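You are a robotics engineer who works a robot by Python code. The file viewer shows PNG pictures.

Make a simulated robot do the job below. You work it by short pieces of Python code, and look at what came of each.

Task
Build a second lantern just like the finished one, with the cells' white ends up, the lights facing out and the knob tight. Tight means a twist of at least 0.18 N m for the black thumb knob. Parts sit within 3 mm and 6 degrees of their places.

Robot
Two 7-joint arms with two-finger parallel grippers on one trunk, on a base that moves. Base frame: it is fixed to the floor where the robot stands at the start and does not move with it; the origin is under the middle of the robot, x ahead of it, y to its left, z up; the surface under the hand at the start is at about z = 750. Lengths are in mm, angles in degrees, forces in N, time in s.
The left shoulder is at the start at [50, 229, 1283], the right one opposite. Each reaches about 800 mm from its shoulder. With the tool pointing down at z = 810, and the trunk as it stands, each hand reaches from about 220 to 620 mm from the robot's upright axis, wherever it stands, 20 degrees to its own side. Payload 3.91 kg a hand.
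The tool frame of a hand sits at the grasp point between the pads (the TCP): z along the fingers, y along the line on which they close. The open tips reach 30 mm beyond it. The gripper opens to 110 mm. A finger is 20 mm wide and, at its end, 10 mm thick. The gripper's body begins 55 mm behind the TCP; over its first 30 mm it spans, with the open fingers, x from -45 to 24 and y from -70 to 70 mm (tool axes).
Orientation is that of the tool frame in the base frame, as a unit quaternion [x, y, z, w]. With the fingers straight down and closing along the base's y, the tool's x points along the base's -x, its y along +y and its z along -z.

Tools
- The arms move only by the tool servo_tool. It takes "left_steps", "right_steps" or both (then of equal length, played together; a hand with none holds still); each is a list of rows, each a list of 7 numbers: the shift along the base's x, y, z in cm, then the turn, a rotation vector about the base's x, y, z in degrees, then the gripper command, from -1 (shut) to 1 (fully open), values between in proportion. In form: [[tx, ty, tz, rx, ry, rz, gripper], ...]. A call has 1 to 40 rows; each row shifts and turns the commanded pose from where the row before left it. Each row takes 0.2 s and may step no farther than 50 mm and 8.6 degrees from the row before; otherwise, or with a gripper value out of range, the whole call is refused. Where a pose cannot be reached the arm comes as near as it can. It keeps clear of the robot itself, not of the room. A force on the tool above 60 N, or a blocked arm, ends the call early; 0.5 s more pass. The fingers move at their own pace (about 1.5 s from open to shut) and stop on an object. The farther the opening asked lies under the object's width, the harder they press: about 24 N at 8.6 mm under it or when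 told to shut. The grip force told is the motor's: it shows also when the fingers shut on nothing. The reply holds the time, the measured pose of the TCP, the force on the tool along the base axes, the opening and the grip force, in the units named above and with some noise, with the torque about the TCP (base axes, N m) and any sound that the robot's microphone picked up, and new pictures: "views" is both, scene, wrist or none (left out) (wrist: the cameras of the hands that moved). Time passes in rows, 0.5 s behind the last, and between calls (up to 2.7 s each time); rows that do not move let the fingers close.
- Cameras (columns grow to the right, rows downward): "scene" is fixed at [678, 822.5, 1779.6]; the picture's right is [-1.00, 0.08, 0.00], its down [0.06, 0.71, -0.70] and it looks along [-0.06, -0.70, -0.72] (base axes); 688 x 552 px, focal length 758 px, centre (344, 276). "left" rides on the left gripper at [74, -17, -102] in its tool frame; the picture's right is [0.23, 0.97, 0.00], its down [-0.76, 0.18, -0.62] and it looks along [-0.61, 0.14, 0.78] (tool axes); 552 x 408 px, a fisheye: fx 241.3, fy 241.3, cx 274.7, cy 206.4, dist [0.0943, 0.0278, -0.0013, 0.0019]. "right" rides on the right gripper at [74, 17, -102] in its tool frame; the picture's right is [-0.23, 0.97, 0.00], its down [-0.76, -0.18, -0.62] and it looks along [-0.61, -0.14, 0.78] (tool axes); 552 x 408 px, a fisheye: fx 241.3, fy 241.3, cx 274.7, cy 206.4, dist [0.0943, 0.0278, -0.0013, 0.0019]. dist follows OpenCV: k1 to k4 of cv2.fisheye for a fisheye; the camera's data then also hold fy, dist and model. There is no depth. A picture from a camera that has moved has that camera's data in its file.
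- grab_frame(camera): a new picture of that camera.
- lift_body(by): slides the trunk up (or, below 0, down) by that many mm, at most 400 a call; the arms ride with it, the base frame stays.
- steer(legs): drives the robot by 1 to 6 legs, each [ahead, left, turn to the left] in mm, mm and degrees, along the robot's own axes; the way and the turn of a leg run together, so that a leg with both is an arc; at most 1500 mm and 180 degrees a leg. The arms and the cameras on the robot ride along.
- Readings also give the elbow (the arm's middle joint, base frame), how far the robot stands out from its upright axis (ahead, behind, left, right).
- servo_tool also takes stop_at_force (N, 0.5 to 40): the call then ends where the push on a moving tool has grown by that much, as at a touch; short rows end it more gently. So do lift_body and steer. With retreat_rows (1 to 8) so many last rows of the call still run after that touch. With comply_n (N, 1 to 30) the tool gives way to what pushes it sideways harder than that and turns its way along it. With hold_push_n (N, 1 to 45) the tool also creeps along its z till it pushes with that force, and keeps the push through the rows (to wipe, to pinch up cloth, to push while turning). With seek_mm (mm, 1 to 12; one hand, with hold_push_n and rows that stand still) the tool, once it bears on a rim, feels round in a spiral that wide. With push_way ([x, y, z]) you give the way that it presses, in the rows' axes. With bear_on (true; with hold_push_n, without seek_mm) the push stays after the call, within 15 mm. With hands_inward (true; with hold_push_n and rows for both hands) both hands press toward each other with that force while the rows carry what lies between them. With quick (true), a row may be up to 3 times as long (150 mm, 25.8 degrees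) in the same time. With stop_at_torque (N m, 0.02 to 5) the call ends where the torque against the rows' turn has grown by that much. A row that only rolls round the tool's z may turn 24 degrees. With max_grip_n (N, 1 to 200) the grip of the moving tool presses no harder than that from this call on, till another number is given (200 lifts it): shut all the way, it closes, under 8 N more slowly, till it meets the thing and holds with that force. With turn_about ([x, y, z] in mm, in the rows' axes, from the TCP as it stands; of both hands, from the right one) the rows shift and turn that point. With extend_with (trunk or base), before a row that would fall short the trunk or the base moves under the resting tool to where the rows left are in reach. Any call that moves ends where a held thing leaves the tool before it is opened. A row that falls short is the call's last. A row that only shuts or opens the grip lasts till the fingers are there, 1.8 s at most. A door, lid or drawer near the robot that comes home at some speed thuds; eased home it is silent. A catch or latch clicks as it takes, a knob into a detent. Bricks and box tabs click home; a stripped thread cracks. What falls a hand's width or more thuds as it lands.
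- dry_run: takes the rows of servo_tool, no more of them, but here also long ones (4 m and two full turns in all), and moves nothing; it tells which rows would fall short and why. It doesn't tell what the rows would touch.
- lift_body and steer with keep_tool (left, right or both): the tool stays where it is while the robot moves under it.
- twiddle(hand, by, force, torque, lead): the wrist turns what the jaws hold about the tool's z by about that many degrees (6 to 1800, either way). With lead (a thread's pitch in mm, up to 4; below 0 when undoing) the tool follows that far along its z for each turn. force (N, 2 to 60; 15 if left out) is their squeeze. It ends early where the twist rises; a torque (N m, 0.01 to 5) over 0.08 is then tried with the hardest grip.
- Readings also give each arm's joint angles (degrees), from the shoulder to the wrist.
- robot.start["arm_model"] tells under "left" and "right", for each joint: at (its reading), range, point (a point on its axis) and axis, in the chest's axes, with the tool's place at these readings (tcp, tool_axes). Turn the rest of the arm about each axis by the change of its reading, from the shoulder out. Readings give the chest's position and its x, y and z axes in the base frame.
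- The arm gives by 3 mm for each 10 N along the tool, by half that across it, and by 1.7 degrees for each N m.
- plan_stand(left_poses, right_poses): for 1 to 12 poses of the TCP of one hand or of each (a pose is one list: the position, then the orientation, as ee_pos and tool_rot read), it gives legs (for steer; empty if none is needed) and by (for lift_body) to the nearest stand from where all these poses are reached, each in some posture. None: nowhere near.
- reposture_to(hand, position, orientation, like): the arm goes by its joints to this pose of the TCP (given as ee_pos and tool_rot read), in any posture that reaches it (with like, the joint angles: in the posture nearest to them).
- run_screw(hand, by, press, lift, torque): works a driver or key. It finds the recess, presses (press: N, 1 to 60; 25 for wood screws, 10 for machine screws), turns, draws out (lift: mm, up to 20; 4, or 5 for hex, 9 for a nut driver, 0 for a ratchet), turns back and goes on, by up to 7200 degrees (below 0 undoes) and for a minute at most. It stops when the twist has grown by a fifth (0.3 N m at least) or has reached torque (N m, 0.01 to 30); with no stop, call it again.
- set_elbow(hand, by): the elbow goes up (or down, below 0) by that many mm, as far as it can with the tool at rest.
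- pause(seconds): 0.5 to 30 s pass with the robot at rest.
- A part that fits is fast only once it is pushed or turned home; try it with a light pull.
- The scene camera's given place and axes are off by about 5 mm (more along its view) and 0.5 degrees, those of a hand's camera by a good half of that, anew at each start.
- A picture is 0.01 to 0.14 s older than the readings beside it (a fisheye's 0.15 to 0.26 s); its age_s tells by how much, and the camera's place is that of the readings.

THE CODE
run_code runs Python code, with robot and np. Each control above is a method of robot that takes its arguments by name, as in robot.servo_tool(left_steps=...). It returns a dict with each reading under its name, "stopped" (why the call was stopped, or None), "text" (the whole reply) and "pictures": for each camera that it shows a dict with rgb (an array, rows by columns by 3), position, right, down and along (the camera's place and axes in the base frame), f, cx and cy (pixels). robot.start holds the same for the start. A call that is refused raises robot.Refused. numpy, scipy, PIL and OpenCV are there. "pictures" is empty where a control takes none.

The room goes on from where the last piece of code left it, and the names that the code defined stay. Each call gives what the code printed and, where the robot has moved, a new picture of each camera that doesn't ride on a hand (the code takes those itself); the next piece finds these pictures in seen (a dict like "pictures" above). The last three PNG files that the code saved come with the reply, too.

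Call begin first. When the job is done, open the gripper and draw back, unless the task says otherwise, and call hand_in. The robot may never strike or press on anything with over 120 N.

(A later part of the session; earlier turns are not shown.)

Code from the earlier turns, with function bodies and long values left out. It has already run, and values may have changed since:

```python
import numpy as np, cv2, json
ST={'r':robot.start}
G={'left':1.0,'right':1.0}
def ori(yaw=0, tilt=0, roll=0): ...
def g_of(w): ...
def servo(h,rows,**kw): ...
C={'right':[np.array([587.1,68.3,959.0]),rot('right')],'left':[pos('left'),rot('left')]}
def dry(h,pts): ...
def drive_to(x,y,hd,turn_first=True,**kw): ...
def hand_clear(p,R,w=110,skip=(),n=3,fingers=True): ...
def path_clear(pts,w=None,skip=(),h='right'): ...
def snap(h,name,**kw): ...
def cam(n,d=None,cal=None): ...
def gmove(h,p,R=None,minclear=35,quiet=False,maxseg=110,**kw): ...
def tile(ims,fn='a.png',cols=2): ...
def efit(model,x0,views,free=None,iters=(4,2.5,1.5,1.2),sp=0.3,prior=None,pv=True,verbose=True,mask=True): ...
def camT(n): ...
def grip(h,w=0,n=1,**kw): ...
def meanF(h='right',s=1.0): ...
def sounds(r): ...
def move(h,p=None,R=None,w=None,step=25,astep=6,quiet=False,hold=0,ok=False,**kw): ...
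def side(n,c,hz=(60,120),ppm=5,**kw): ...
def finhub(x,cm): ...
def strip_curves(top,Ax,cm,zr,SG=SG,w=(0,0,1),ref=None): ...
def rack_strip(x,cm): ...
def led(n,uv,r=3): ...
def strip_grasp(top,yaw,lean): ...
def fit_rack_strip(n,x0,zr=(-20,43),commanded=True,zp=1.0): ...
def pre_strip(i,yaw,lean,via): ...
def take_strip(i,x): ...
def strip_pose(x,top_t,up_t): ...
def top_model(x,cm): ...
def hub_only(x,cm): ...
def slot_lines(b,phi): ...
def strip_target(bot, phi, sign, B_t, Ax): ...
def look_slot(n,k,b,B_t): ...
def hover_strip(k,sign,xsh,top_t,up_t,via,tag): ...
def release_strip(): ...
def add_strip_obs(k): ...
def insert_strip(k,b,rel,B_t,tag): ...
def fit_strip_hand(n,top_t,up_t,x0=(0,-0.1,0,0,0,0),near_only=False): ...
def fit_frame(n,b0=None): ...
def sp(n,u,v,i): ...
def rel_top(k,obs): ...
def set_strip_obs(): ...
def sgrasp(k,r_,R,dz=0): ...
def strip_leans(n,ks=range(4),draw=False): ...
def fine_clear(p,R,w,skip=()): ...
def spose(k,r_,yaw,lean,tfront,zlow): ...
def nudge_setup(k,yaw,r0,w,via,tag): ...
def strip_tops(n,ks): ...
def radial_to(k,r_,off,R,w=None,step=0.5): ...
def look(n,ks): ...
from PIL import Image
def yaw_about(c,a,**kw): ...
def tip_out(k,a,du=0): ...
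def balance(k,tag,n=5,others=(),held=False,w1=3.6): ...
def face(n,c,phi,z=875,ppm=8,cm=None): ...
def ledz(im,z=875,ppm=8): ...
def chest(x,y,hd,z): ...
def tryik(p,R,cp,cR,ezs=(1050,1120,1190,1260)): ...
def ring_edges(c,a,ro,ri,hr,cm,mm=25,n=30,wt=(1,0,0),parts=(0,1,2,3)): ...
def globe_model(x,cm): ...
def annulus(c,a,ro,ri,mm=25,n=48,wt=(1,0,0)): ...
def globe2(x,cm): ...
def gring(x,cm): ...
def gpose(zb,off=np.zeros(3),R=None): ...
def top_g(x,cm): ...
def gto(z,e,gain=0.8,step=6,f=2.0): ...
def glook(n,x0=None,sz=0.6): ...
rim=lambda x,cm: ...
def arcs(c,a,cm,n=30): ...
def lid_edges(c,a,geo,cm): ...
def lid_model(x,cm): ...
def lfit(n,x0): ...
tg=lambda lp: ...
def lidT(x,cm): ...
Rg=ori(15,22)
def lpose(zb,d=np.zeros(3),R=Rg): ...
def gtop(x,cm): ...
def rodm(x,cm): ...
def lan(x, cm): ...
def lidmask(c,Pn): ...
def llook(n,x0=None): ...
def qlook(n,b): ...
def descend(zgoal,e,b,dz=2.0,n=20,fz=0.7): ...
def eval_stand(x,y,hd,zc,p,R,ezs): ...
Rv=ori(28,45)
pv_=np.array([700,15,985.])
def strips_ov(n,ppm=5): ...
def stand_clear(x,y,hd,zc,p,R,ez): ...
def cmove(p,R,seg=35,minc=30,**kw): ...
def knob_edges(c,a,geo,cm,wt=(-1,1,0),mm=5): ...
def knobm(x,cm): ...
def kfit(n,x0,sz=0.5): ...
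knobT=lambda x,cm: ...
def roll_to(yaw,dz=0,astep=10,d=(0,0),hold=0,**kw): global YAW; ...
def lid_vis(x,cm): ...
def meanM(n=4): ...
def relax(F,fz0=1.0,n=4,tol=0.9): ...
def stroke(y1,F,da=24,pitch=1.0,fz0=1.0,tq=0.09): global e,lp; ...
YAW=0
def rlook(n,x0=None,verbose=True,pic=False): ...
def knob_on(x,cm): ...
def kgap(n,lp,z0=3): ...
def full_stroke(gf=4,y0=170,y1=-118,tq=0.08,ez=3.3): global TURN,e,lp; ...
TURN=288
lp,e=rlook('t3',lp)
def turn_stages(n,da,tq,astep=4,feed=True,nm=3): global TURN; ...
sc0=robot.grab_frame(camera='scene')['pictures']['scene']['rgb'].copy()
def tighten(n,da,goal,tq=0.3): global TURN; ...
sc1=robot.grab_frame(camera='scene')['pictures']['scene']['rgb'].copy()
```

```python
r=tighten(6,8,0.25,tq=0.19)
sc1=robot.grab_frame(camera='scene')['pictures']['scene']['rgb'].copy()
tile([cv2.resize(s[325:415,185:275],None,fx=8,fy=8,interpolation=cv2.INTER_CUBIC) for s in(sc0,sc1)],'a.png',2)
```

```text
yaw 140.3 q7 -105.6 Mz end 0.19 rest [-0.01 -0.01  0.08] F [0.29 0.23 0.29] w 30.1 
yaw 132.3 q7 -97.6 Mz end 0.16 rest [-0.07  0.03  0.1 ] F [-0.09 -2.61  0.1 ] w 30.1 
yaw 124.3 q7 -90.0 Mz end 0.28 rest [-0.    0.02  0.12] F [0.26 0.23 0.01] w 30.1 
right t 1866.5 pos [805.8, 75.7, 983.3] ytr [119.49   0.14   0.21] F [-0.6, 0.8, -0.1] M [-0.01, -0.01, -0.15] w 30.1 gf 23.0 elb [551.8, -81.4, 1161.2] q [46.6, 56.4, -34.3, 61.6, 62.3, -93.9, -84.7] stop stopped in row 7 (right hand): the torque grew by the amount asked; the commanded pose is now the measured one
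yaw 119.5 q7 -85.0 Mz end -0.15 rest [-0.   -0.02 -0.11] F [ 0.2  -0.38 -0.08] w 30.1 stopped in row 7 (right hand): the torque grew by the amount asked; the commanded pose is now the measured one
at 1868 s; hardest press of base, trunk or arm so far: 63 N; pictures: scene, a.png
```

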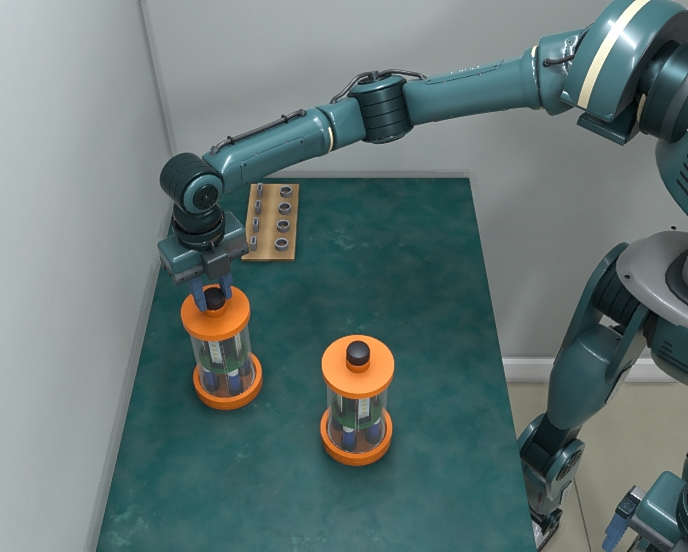

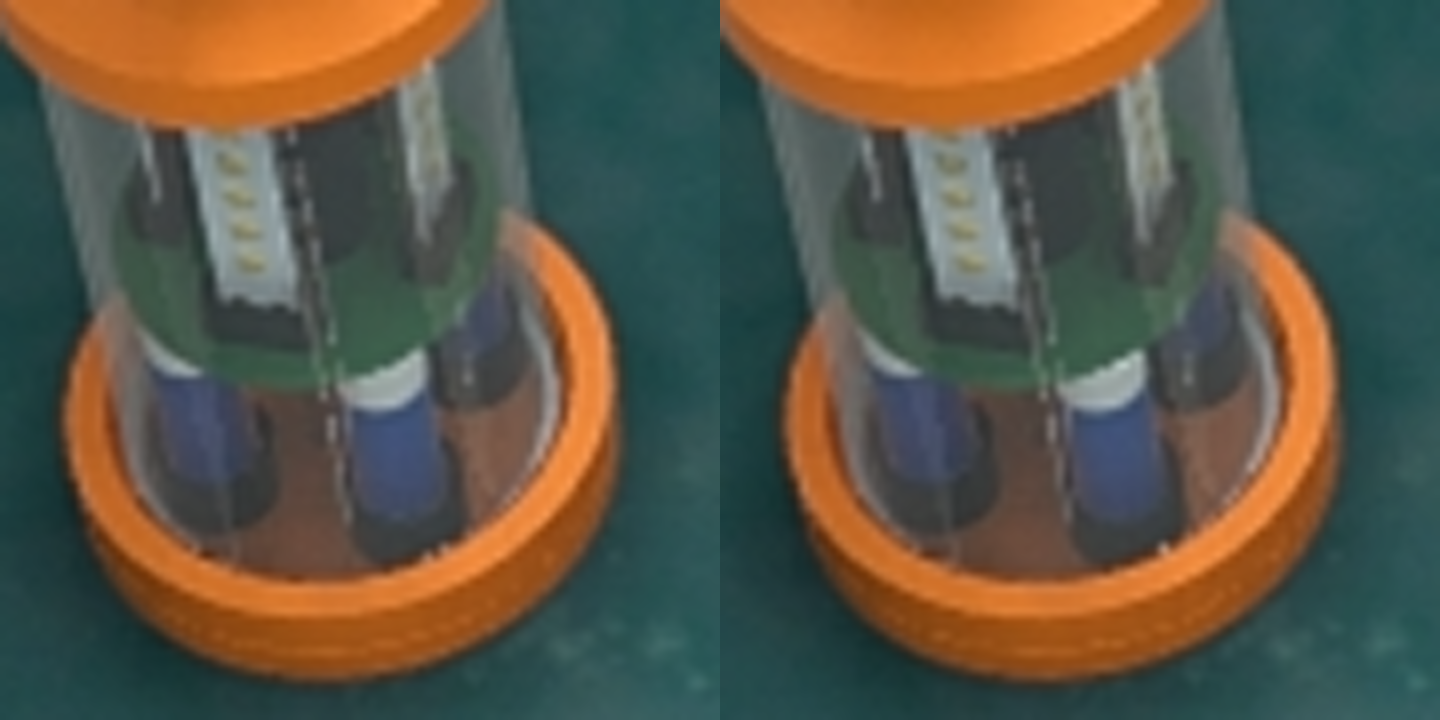

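```python
for a in(1.5,1.5):
    r=roll_to(YAW-a,astep=0.75,stop_at_torque=0.5); print(YAW,r['right_moment'],r['right_joint angles'][6],r['stopped'],sounds(r))
print(meanM(2),ST['r']['right_mean force'])
```

```text
117.98686337528149 [0.01, -0.02, 0.27] -84.3 None ['hardest press of base, trunk or arm so far: 63 N', 'stops so far: 5']
116.48686337528149 [0.02, 0.01, 0.31] -82.7 None ['hardest press of base, trunk or arm so far: 63 N', 'stops so far: 5']
[ 0.04 -0.03  0.15] [0.33, -0.06, -0.09]
at 1871 s; hardest press of base, trunk or arm so far: 63 N; pictures: scene
```

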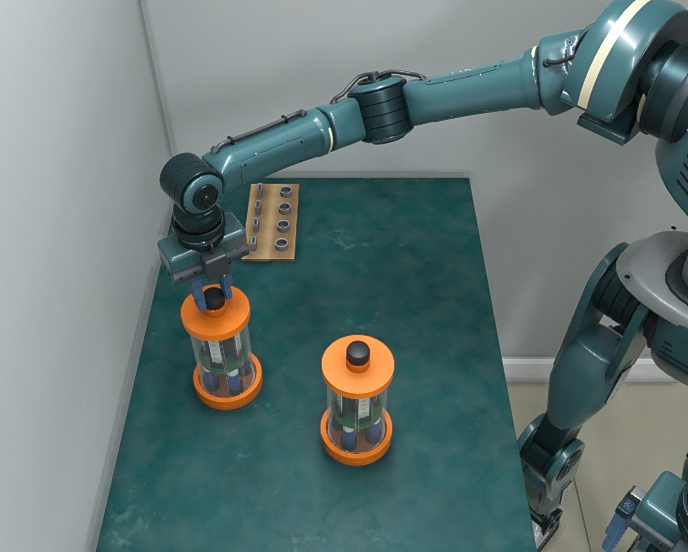

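```python
robot.pause(seconds=2); print(meanF())
grip('right',56); lp,e=rlook('u0',lp); print('gap',kgap('u0',lp,0.5))
move('right',C['right'][0]+[0,0,42],step=5,quiet=True)
roll_to(10,astep=15)
pts=[([745,45,1035],Rg),(pv_,Rv)]; print(path_clear(pts))
for p_,R_ in pts: gmove('right',p_,R_,maxseg=45,quiet=True)
snap('right','o2',settle=0.8,save='b.png'); tile([strips_ov('o0')[0],strips_ov('o2')[0]],'a.png',2)
```

```text
[0.12 0.22 0.1 ]
right t 1874.9 pos [805.8, 75.7, 983.3] ytr [117.07   0.14   0.22] F [-0.1, -0.5, -0.1] M [-0.01, 0.0, -0.01] w 56.2 gf 0.0 elb [551.8, -81.4, 1161.2] q [46.5, 56.3, -34.0, 61.6, 62.1, -94.0, -82.4] stop None
u0 yaw 116 axis rel. rod [0.12 0.06 0.78] tilt [ 0.27 -0.03] n 46 mad 0.09 z 983.3 cmd [805.8  75.7 983.3]
gap 0.8036615837110261
[('knob2', 27.2), ('knob2', 49.5)]
elbow [472.8, -179.3, 1135.5] [-0.7, 62.1, 12.1, 104.3, 52.6, -87.9, 32.0] [('side', 186), ('knob2', 220), ('back', 232)]
fit [804.75  75.18  -0.18] sd [0.38 0.17 0.19] n 121 mad 0.10 D 
fit [805.33  75.86  -0.5 ] sd [0.37 0.16 0.19] n 134 mad 0.17 D
at 1886 s; hardest press of base, trunk or arm so far: 63 N; pictures: scene, o2.png, a.png
```

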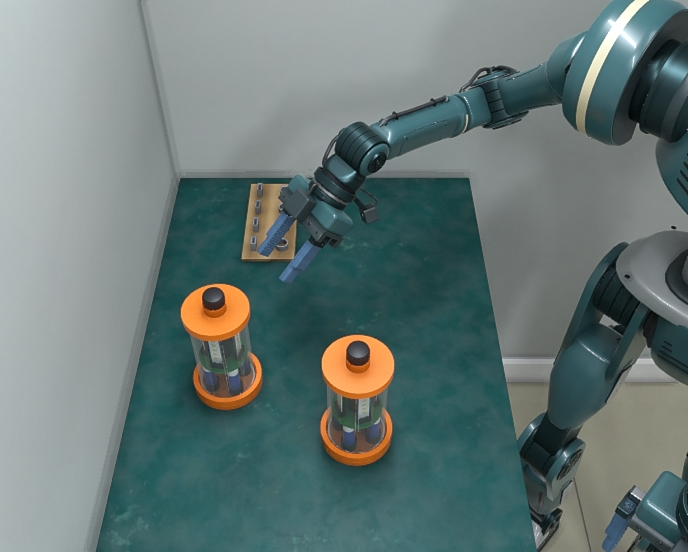

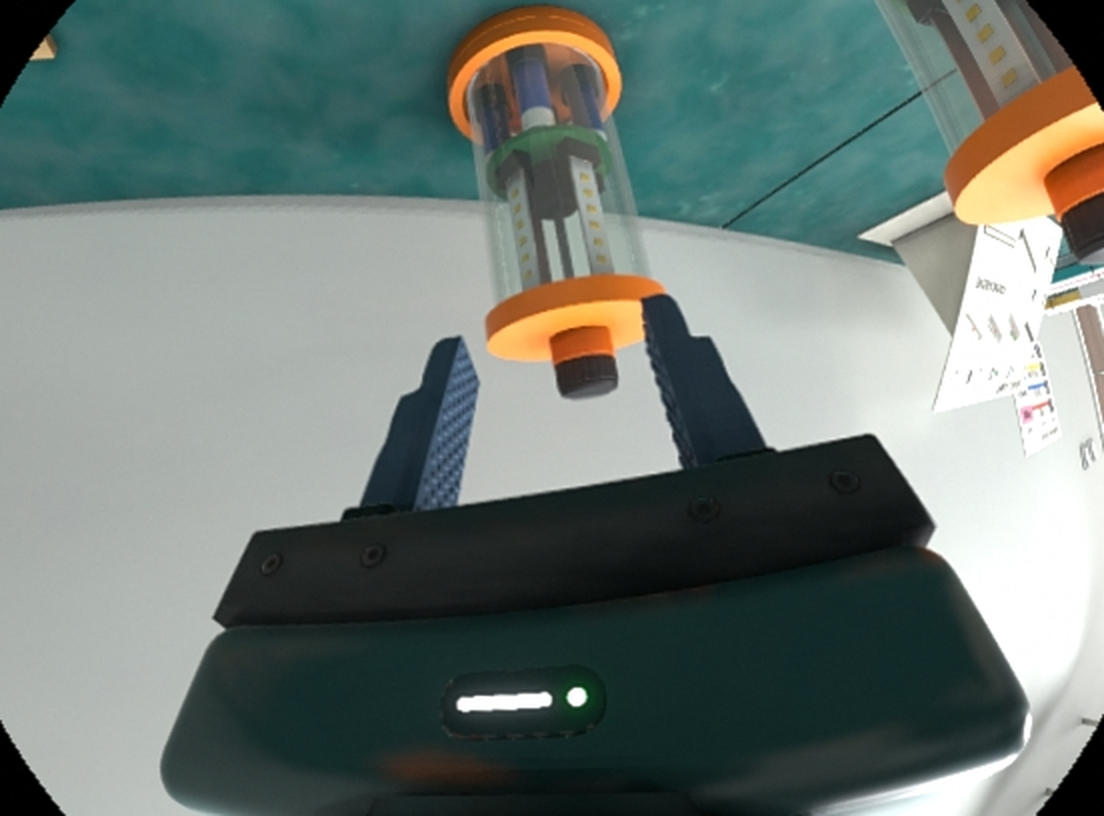

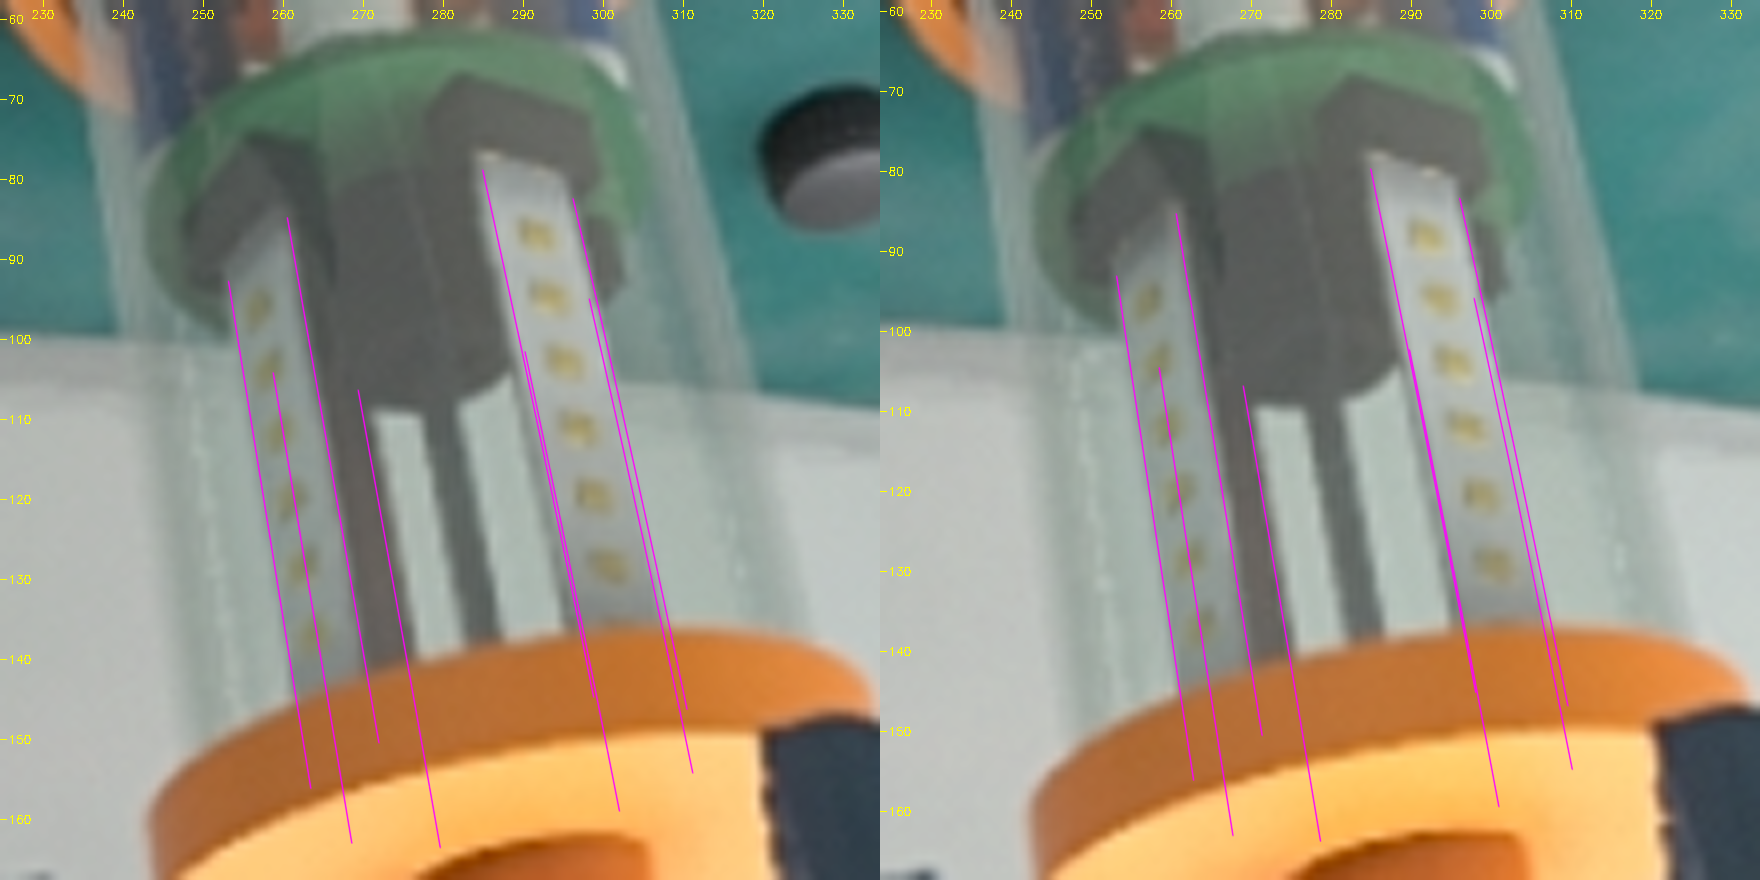

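```python
G['right']=1
R2=ori(75,42); p2=np.array([745,-60,985.])
pts=[([715,-15,1000],ori(50,42)),(p2,R2)]; print(path_clear(pts,110),dry('right',pts))
for p_,R_ in pts: gmove('right',p_,R_,maxseg=40,minclear=50)
snap('right','o3',settle=0.8,save='b.png')
c=cam('o3'); bn=efit(rim,[805,75.8,0],[c],pv=False,prior=lambda x:[x[2]/0.3]); bf=efit(rim,[605.3,191.5,0],[c],pv=False,prior=lambda x:[x[2]/0.3])
def sideim(n,b):
    im=side(n,[b[0],b[1],860],(62,118),4,gamma=0.75,grid=0)
    for z in(830,880,922,950,967): y=int((978-z)*4); cv2.line(im,(0,y),(25,y),(255,0,0),1); cv2.line(im,(225,y),(270,y),(255,0,0),1); cv2.putText(im,str(z),(0,y-2),0,0.45,(255,0,0),1)
    return im
tile([sideim('o3',bn),sideim('o3',bf),sideim('o2',bn),sideim('f3',[606.3,191.7])],'a.png',4)
```

```text
[('lid2', 68.9), ('lid2', 75.6)] every row is in reach
right t 1888.2 pos [713.7, -15.3, 1000.3] ytr [50.6  42.28 -0.56] F [0.1, 0.5, -0.5] M [-0.03, 0.02, 0.0] w 109.6 gf 0.1 elb [362.3, -247.3, 1122.0] q [-39.6, 51.0, 43.6, 105.4, 77.7, -55.4, -25.6] stop None
   err [-1.3  -0.3   0.3  -0.05 -0.5   0.22] clr [('side', 113), ('lid2', 241), ('knob2', 244)]
right t 1890.5 pos [743.2, -60.9, 984.6] ytr [75.52 42.1  -0.61] F [-0.9, 0.4, 0.9] M [0.01, 0.01, 0.03] w 109.6 gf 0.0 elb [411.5, -227.7, 1138.8] q [-28.3, 59.2, 37.7, 77.4, 101.7, -71.5, -70.1] stop None
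   err [-1.8  -0.9  -0.4  -0.02 -0.46  0.11] clr [('side', 134), ('back', 181), ('lid2', 245)]
fit [805.5   74.88  -0.06] sd [0.18 0.3  0.25] n 85 mad 0.10 D 
fit [606.13 189.72   0.18] sd [0.18 0.49 0.26] n 72 mad 0.10 D
at 1891 s; hardest press of base, trunk or arm so far: 63 N; pictures: scene, o3.png, a.png
```

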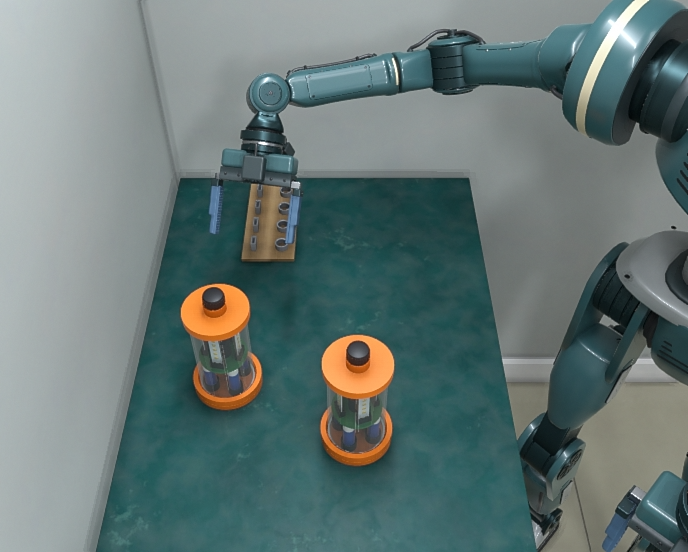

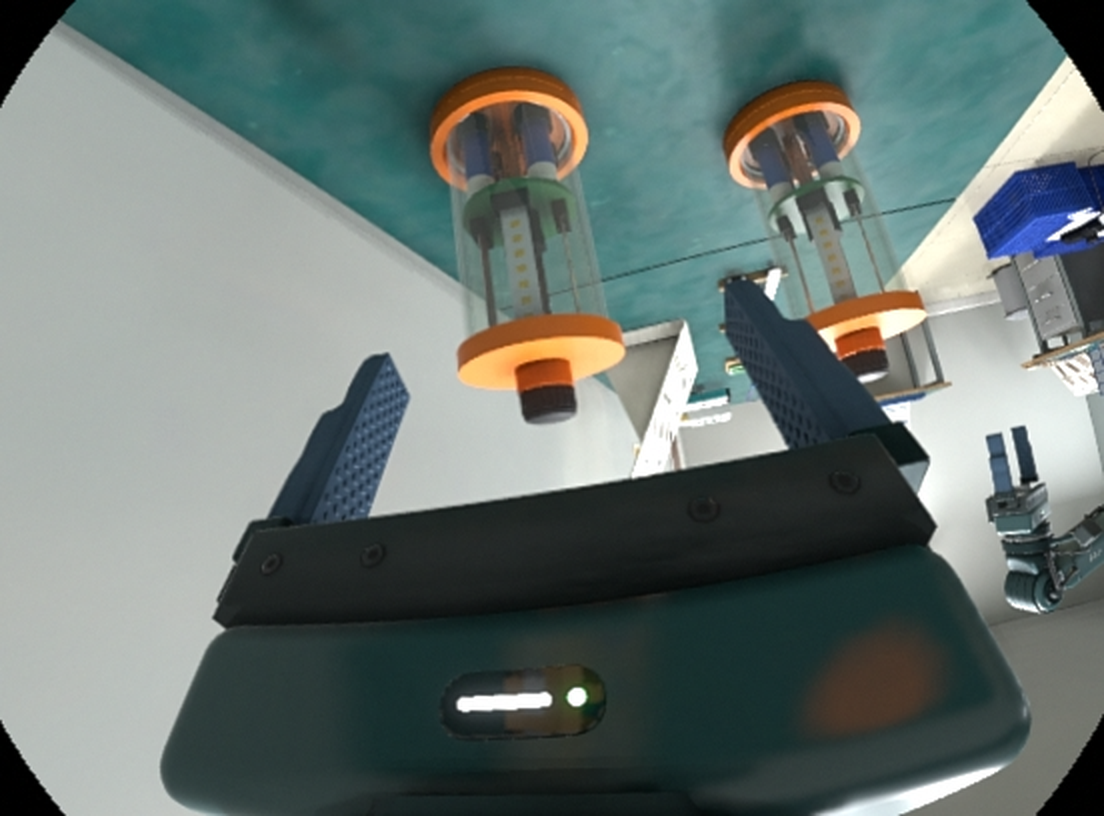

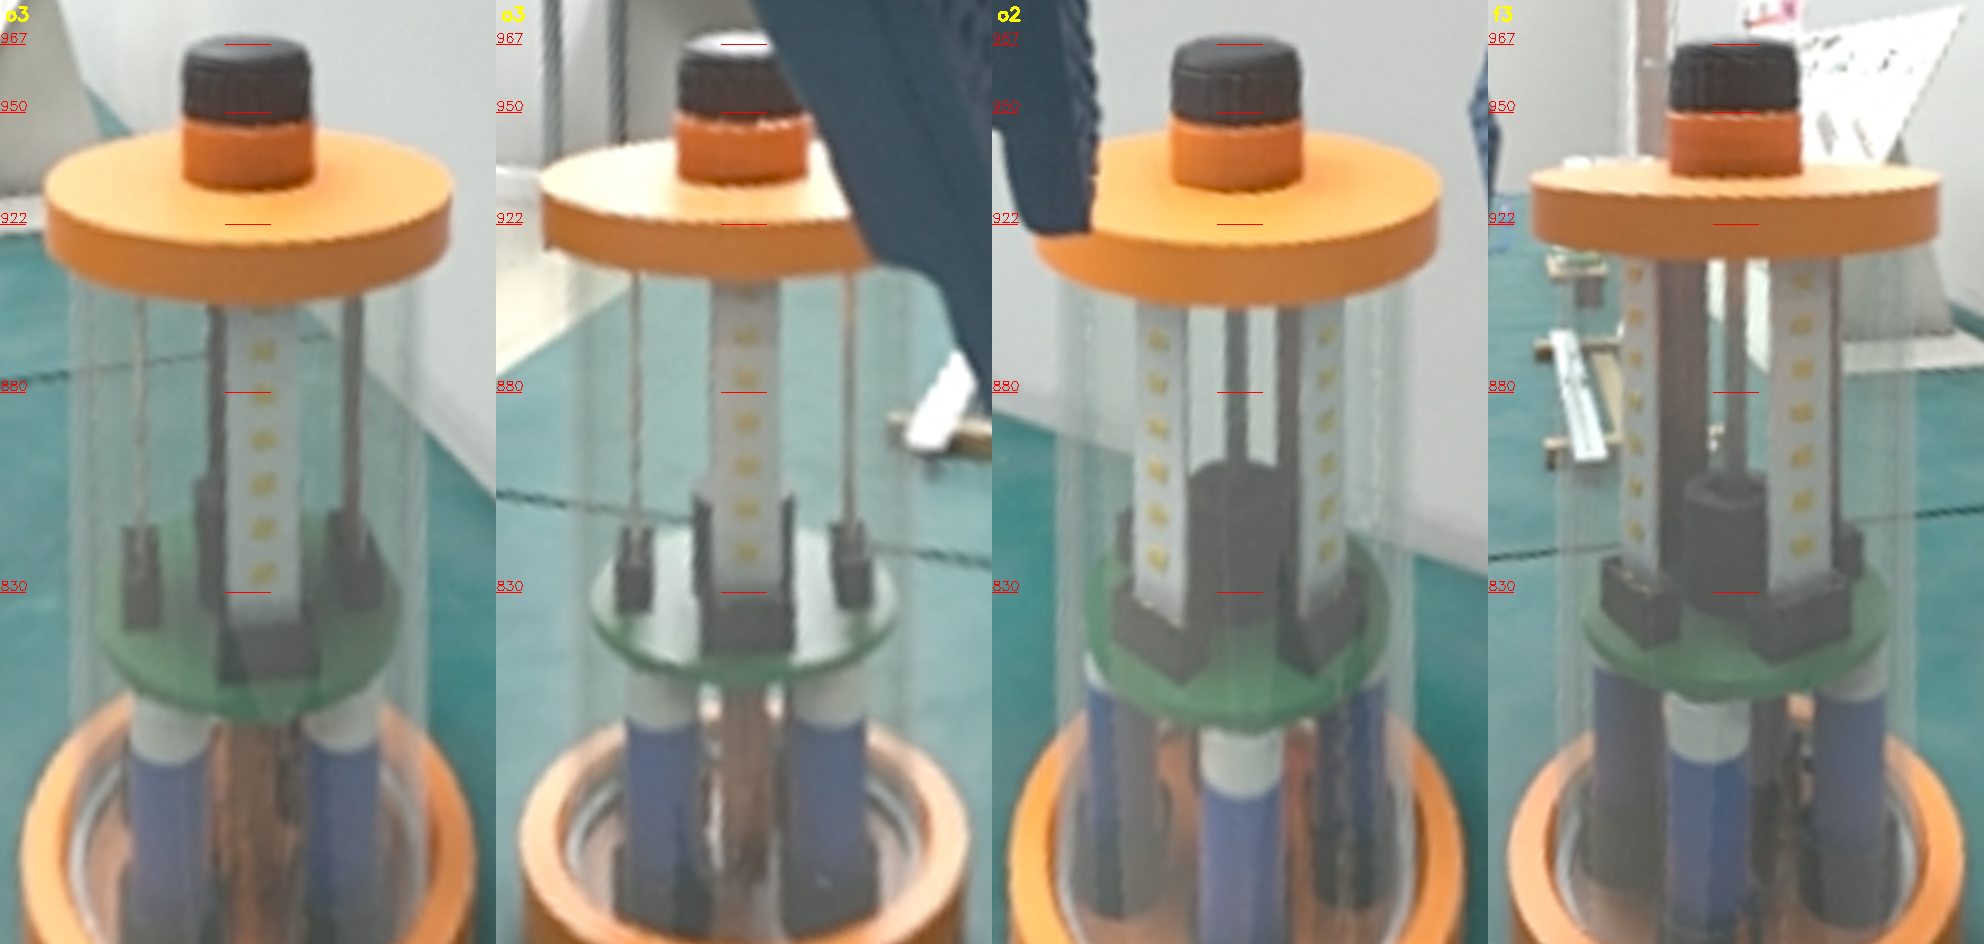

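```python
gmove('right',[715,-15,1020],ori(45,35),maxseg=40,quiet=True)
gmove('right',[700,20,1075],ori(15,22),maxseg=40)
drive_to(-20,150,41.6)
robot.pause(seconds=2)
sc2=robot.grab_frame(camera='scene')['pictures']['scene']['rgb']
Image.fromarray(cv2.resize(sc2[270:480,165:410],None,fx=5,fy=5,interpolation=cv2.INTER_CUBIC)).save('a.png')
print(hand_clear(*C['right'],110), ST['r']['right_grip_width'],ST['r']['left_grip_width'])
```

```text
elbow [449.1, -225.8, 1175.8] [-25.2, 68.5, 34.9, 116.3, 61.5, -88.2, 38.0] [('side', 140), ('back', 276), ('knob2', 278)]
right t 1897.2 pos [698.9, 18.5, 1073.6] ytr [15.54 22.19 -0.35] F [-0.1, 0.1, 0.7] M [0.0, -0.03, 0.0] w 109.6 gf 0.0 elb [449.1, -225.8, 1175.8] q [-25.2, 68.5, 34.9, 116.3, 61.5, -88.2, 38.0] stop None
   err [-1.   -1.8  -1.3  -0.26 -0.13  0.28] clr [('side', 140), ('back', 276), ('knob2', 278)]
[[-77.28250126166047, 71.5565859913778, 0.0]] -> [-21.8, 153.0, 41.8] None [-19.9, 151.9, 1274.8]
right t 1898.8 pos [594.7, 22.9, 1074.5] ytr [15.54 22.19 -0.35] F [0.4, 0.4, -1.1] M [-0.03, 0.04, 0.02] w 109.6 gf 0.0 elb [345.3, -225.1, 1175.9] q [-25.4, 68.6, 35.0, 116.3, 61.6, -88.1, 38.0] stop None
left t 1898.8 pos [234.8, 560.1, 1066.3] ytr [41.73  0.11 -0.04] F [0.0, -0.7, 1.3] M [-0.01, 0.0, -0.01] w 110.1 gf 0.0 elb [-45.8, 642.8, 1191.1] q [70.6, 33.4, -68.0, 99.8, -104.4, 103.2, -118.4] stop None
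[('side', 134), ('finknob', 289), ('fin', 299)] [('placard', 508), ('fin', 518), ('finknob', 534)]
[('finknob', 116.9), ('fin', 119.1), ('lid2', 190.1)] 109.6 110.1
at 1901 s; hardest press of base, trunk or arm so far: 63 N; pictures: scene, a.png
```

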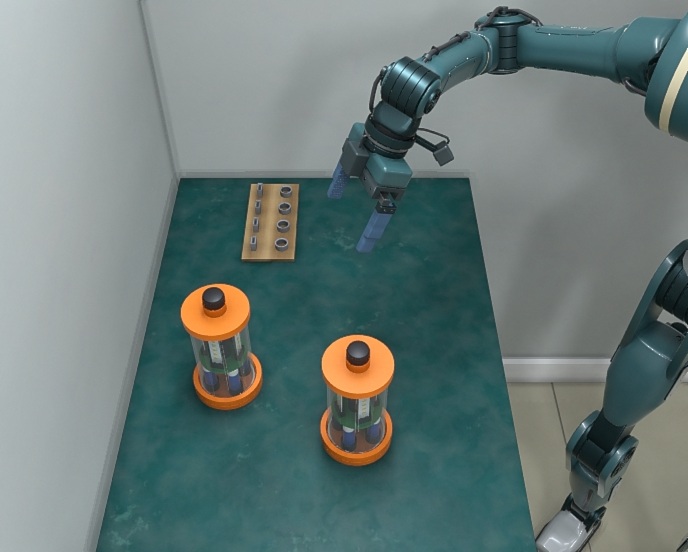

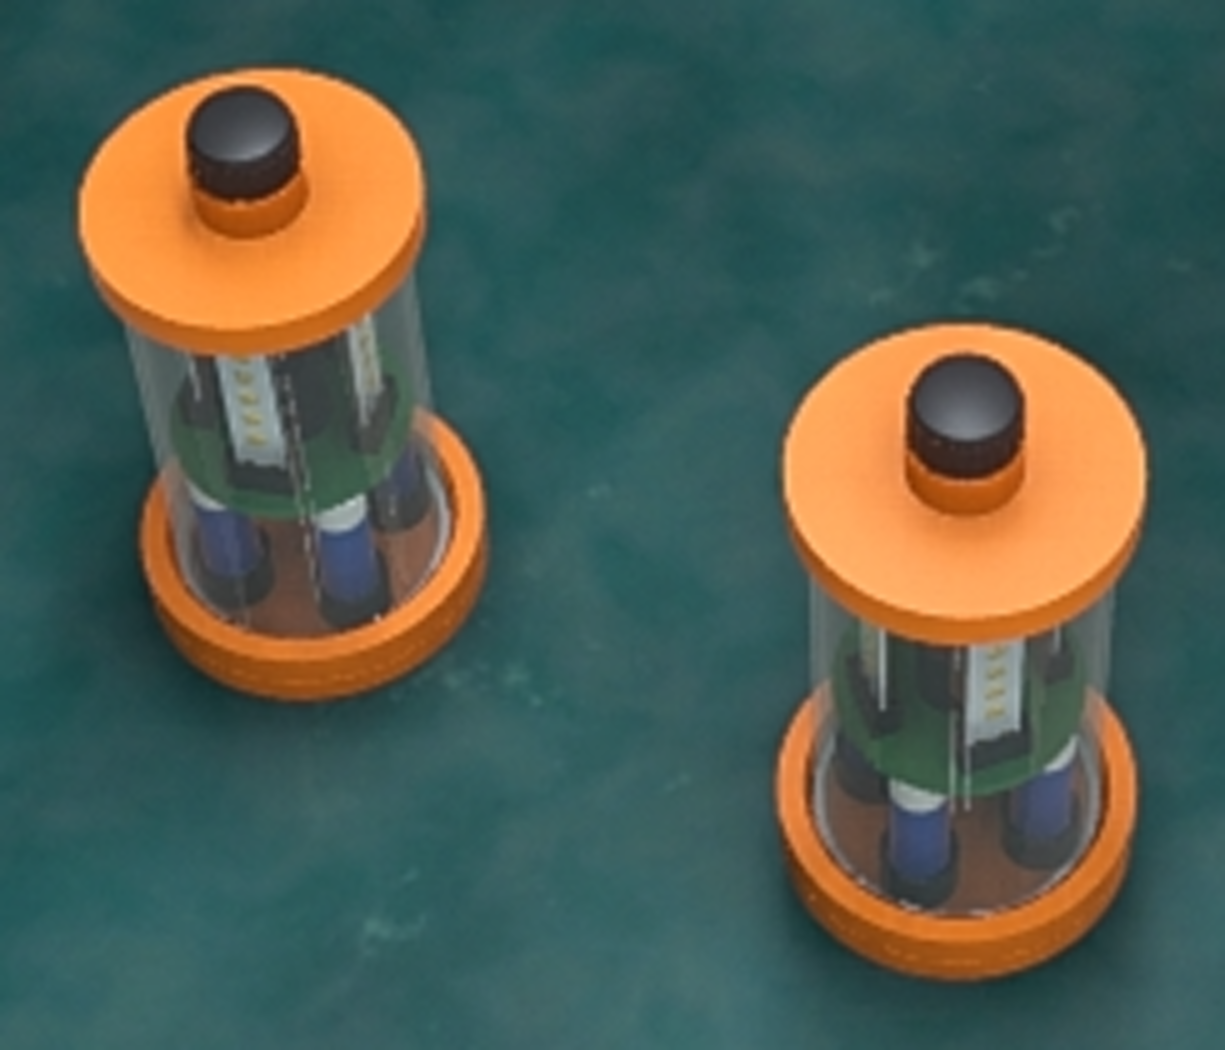

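Request:
hand_in()

```text
Handed in.
```

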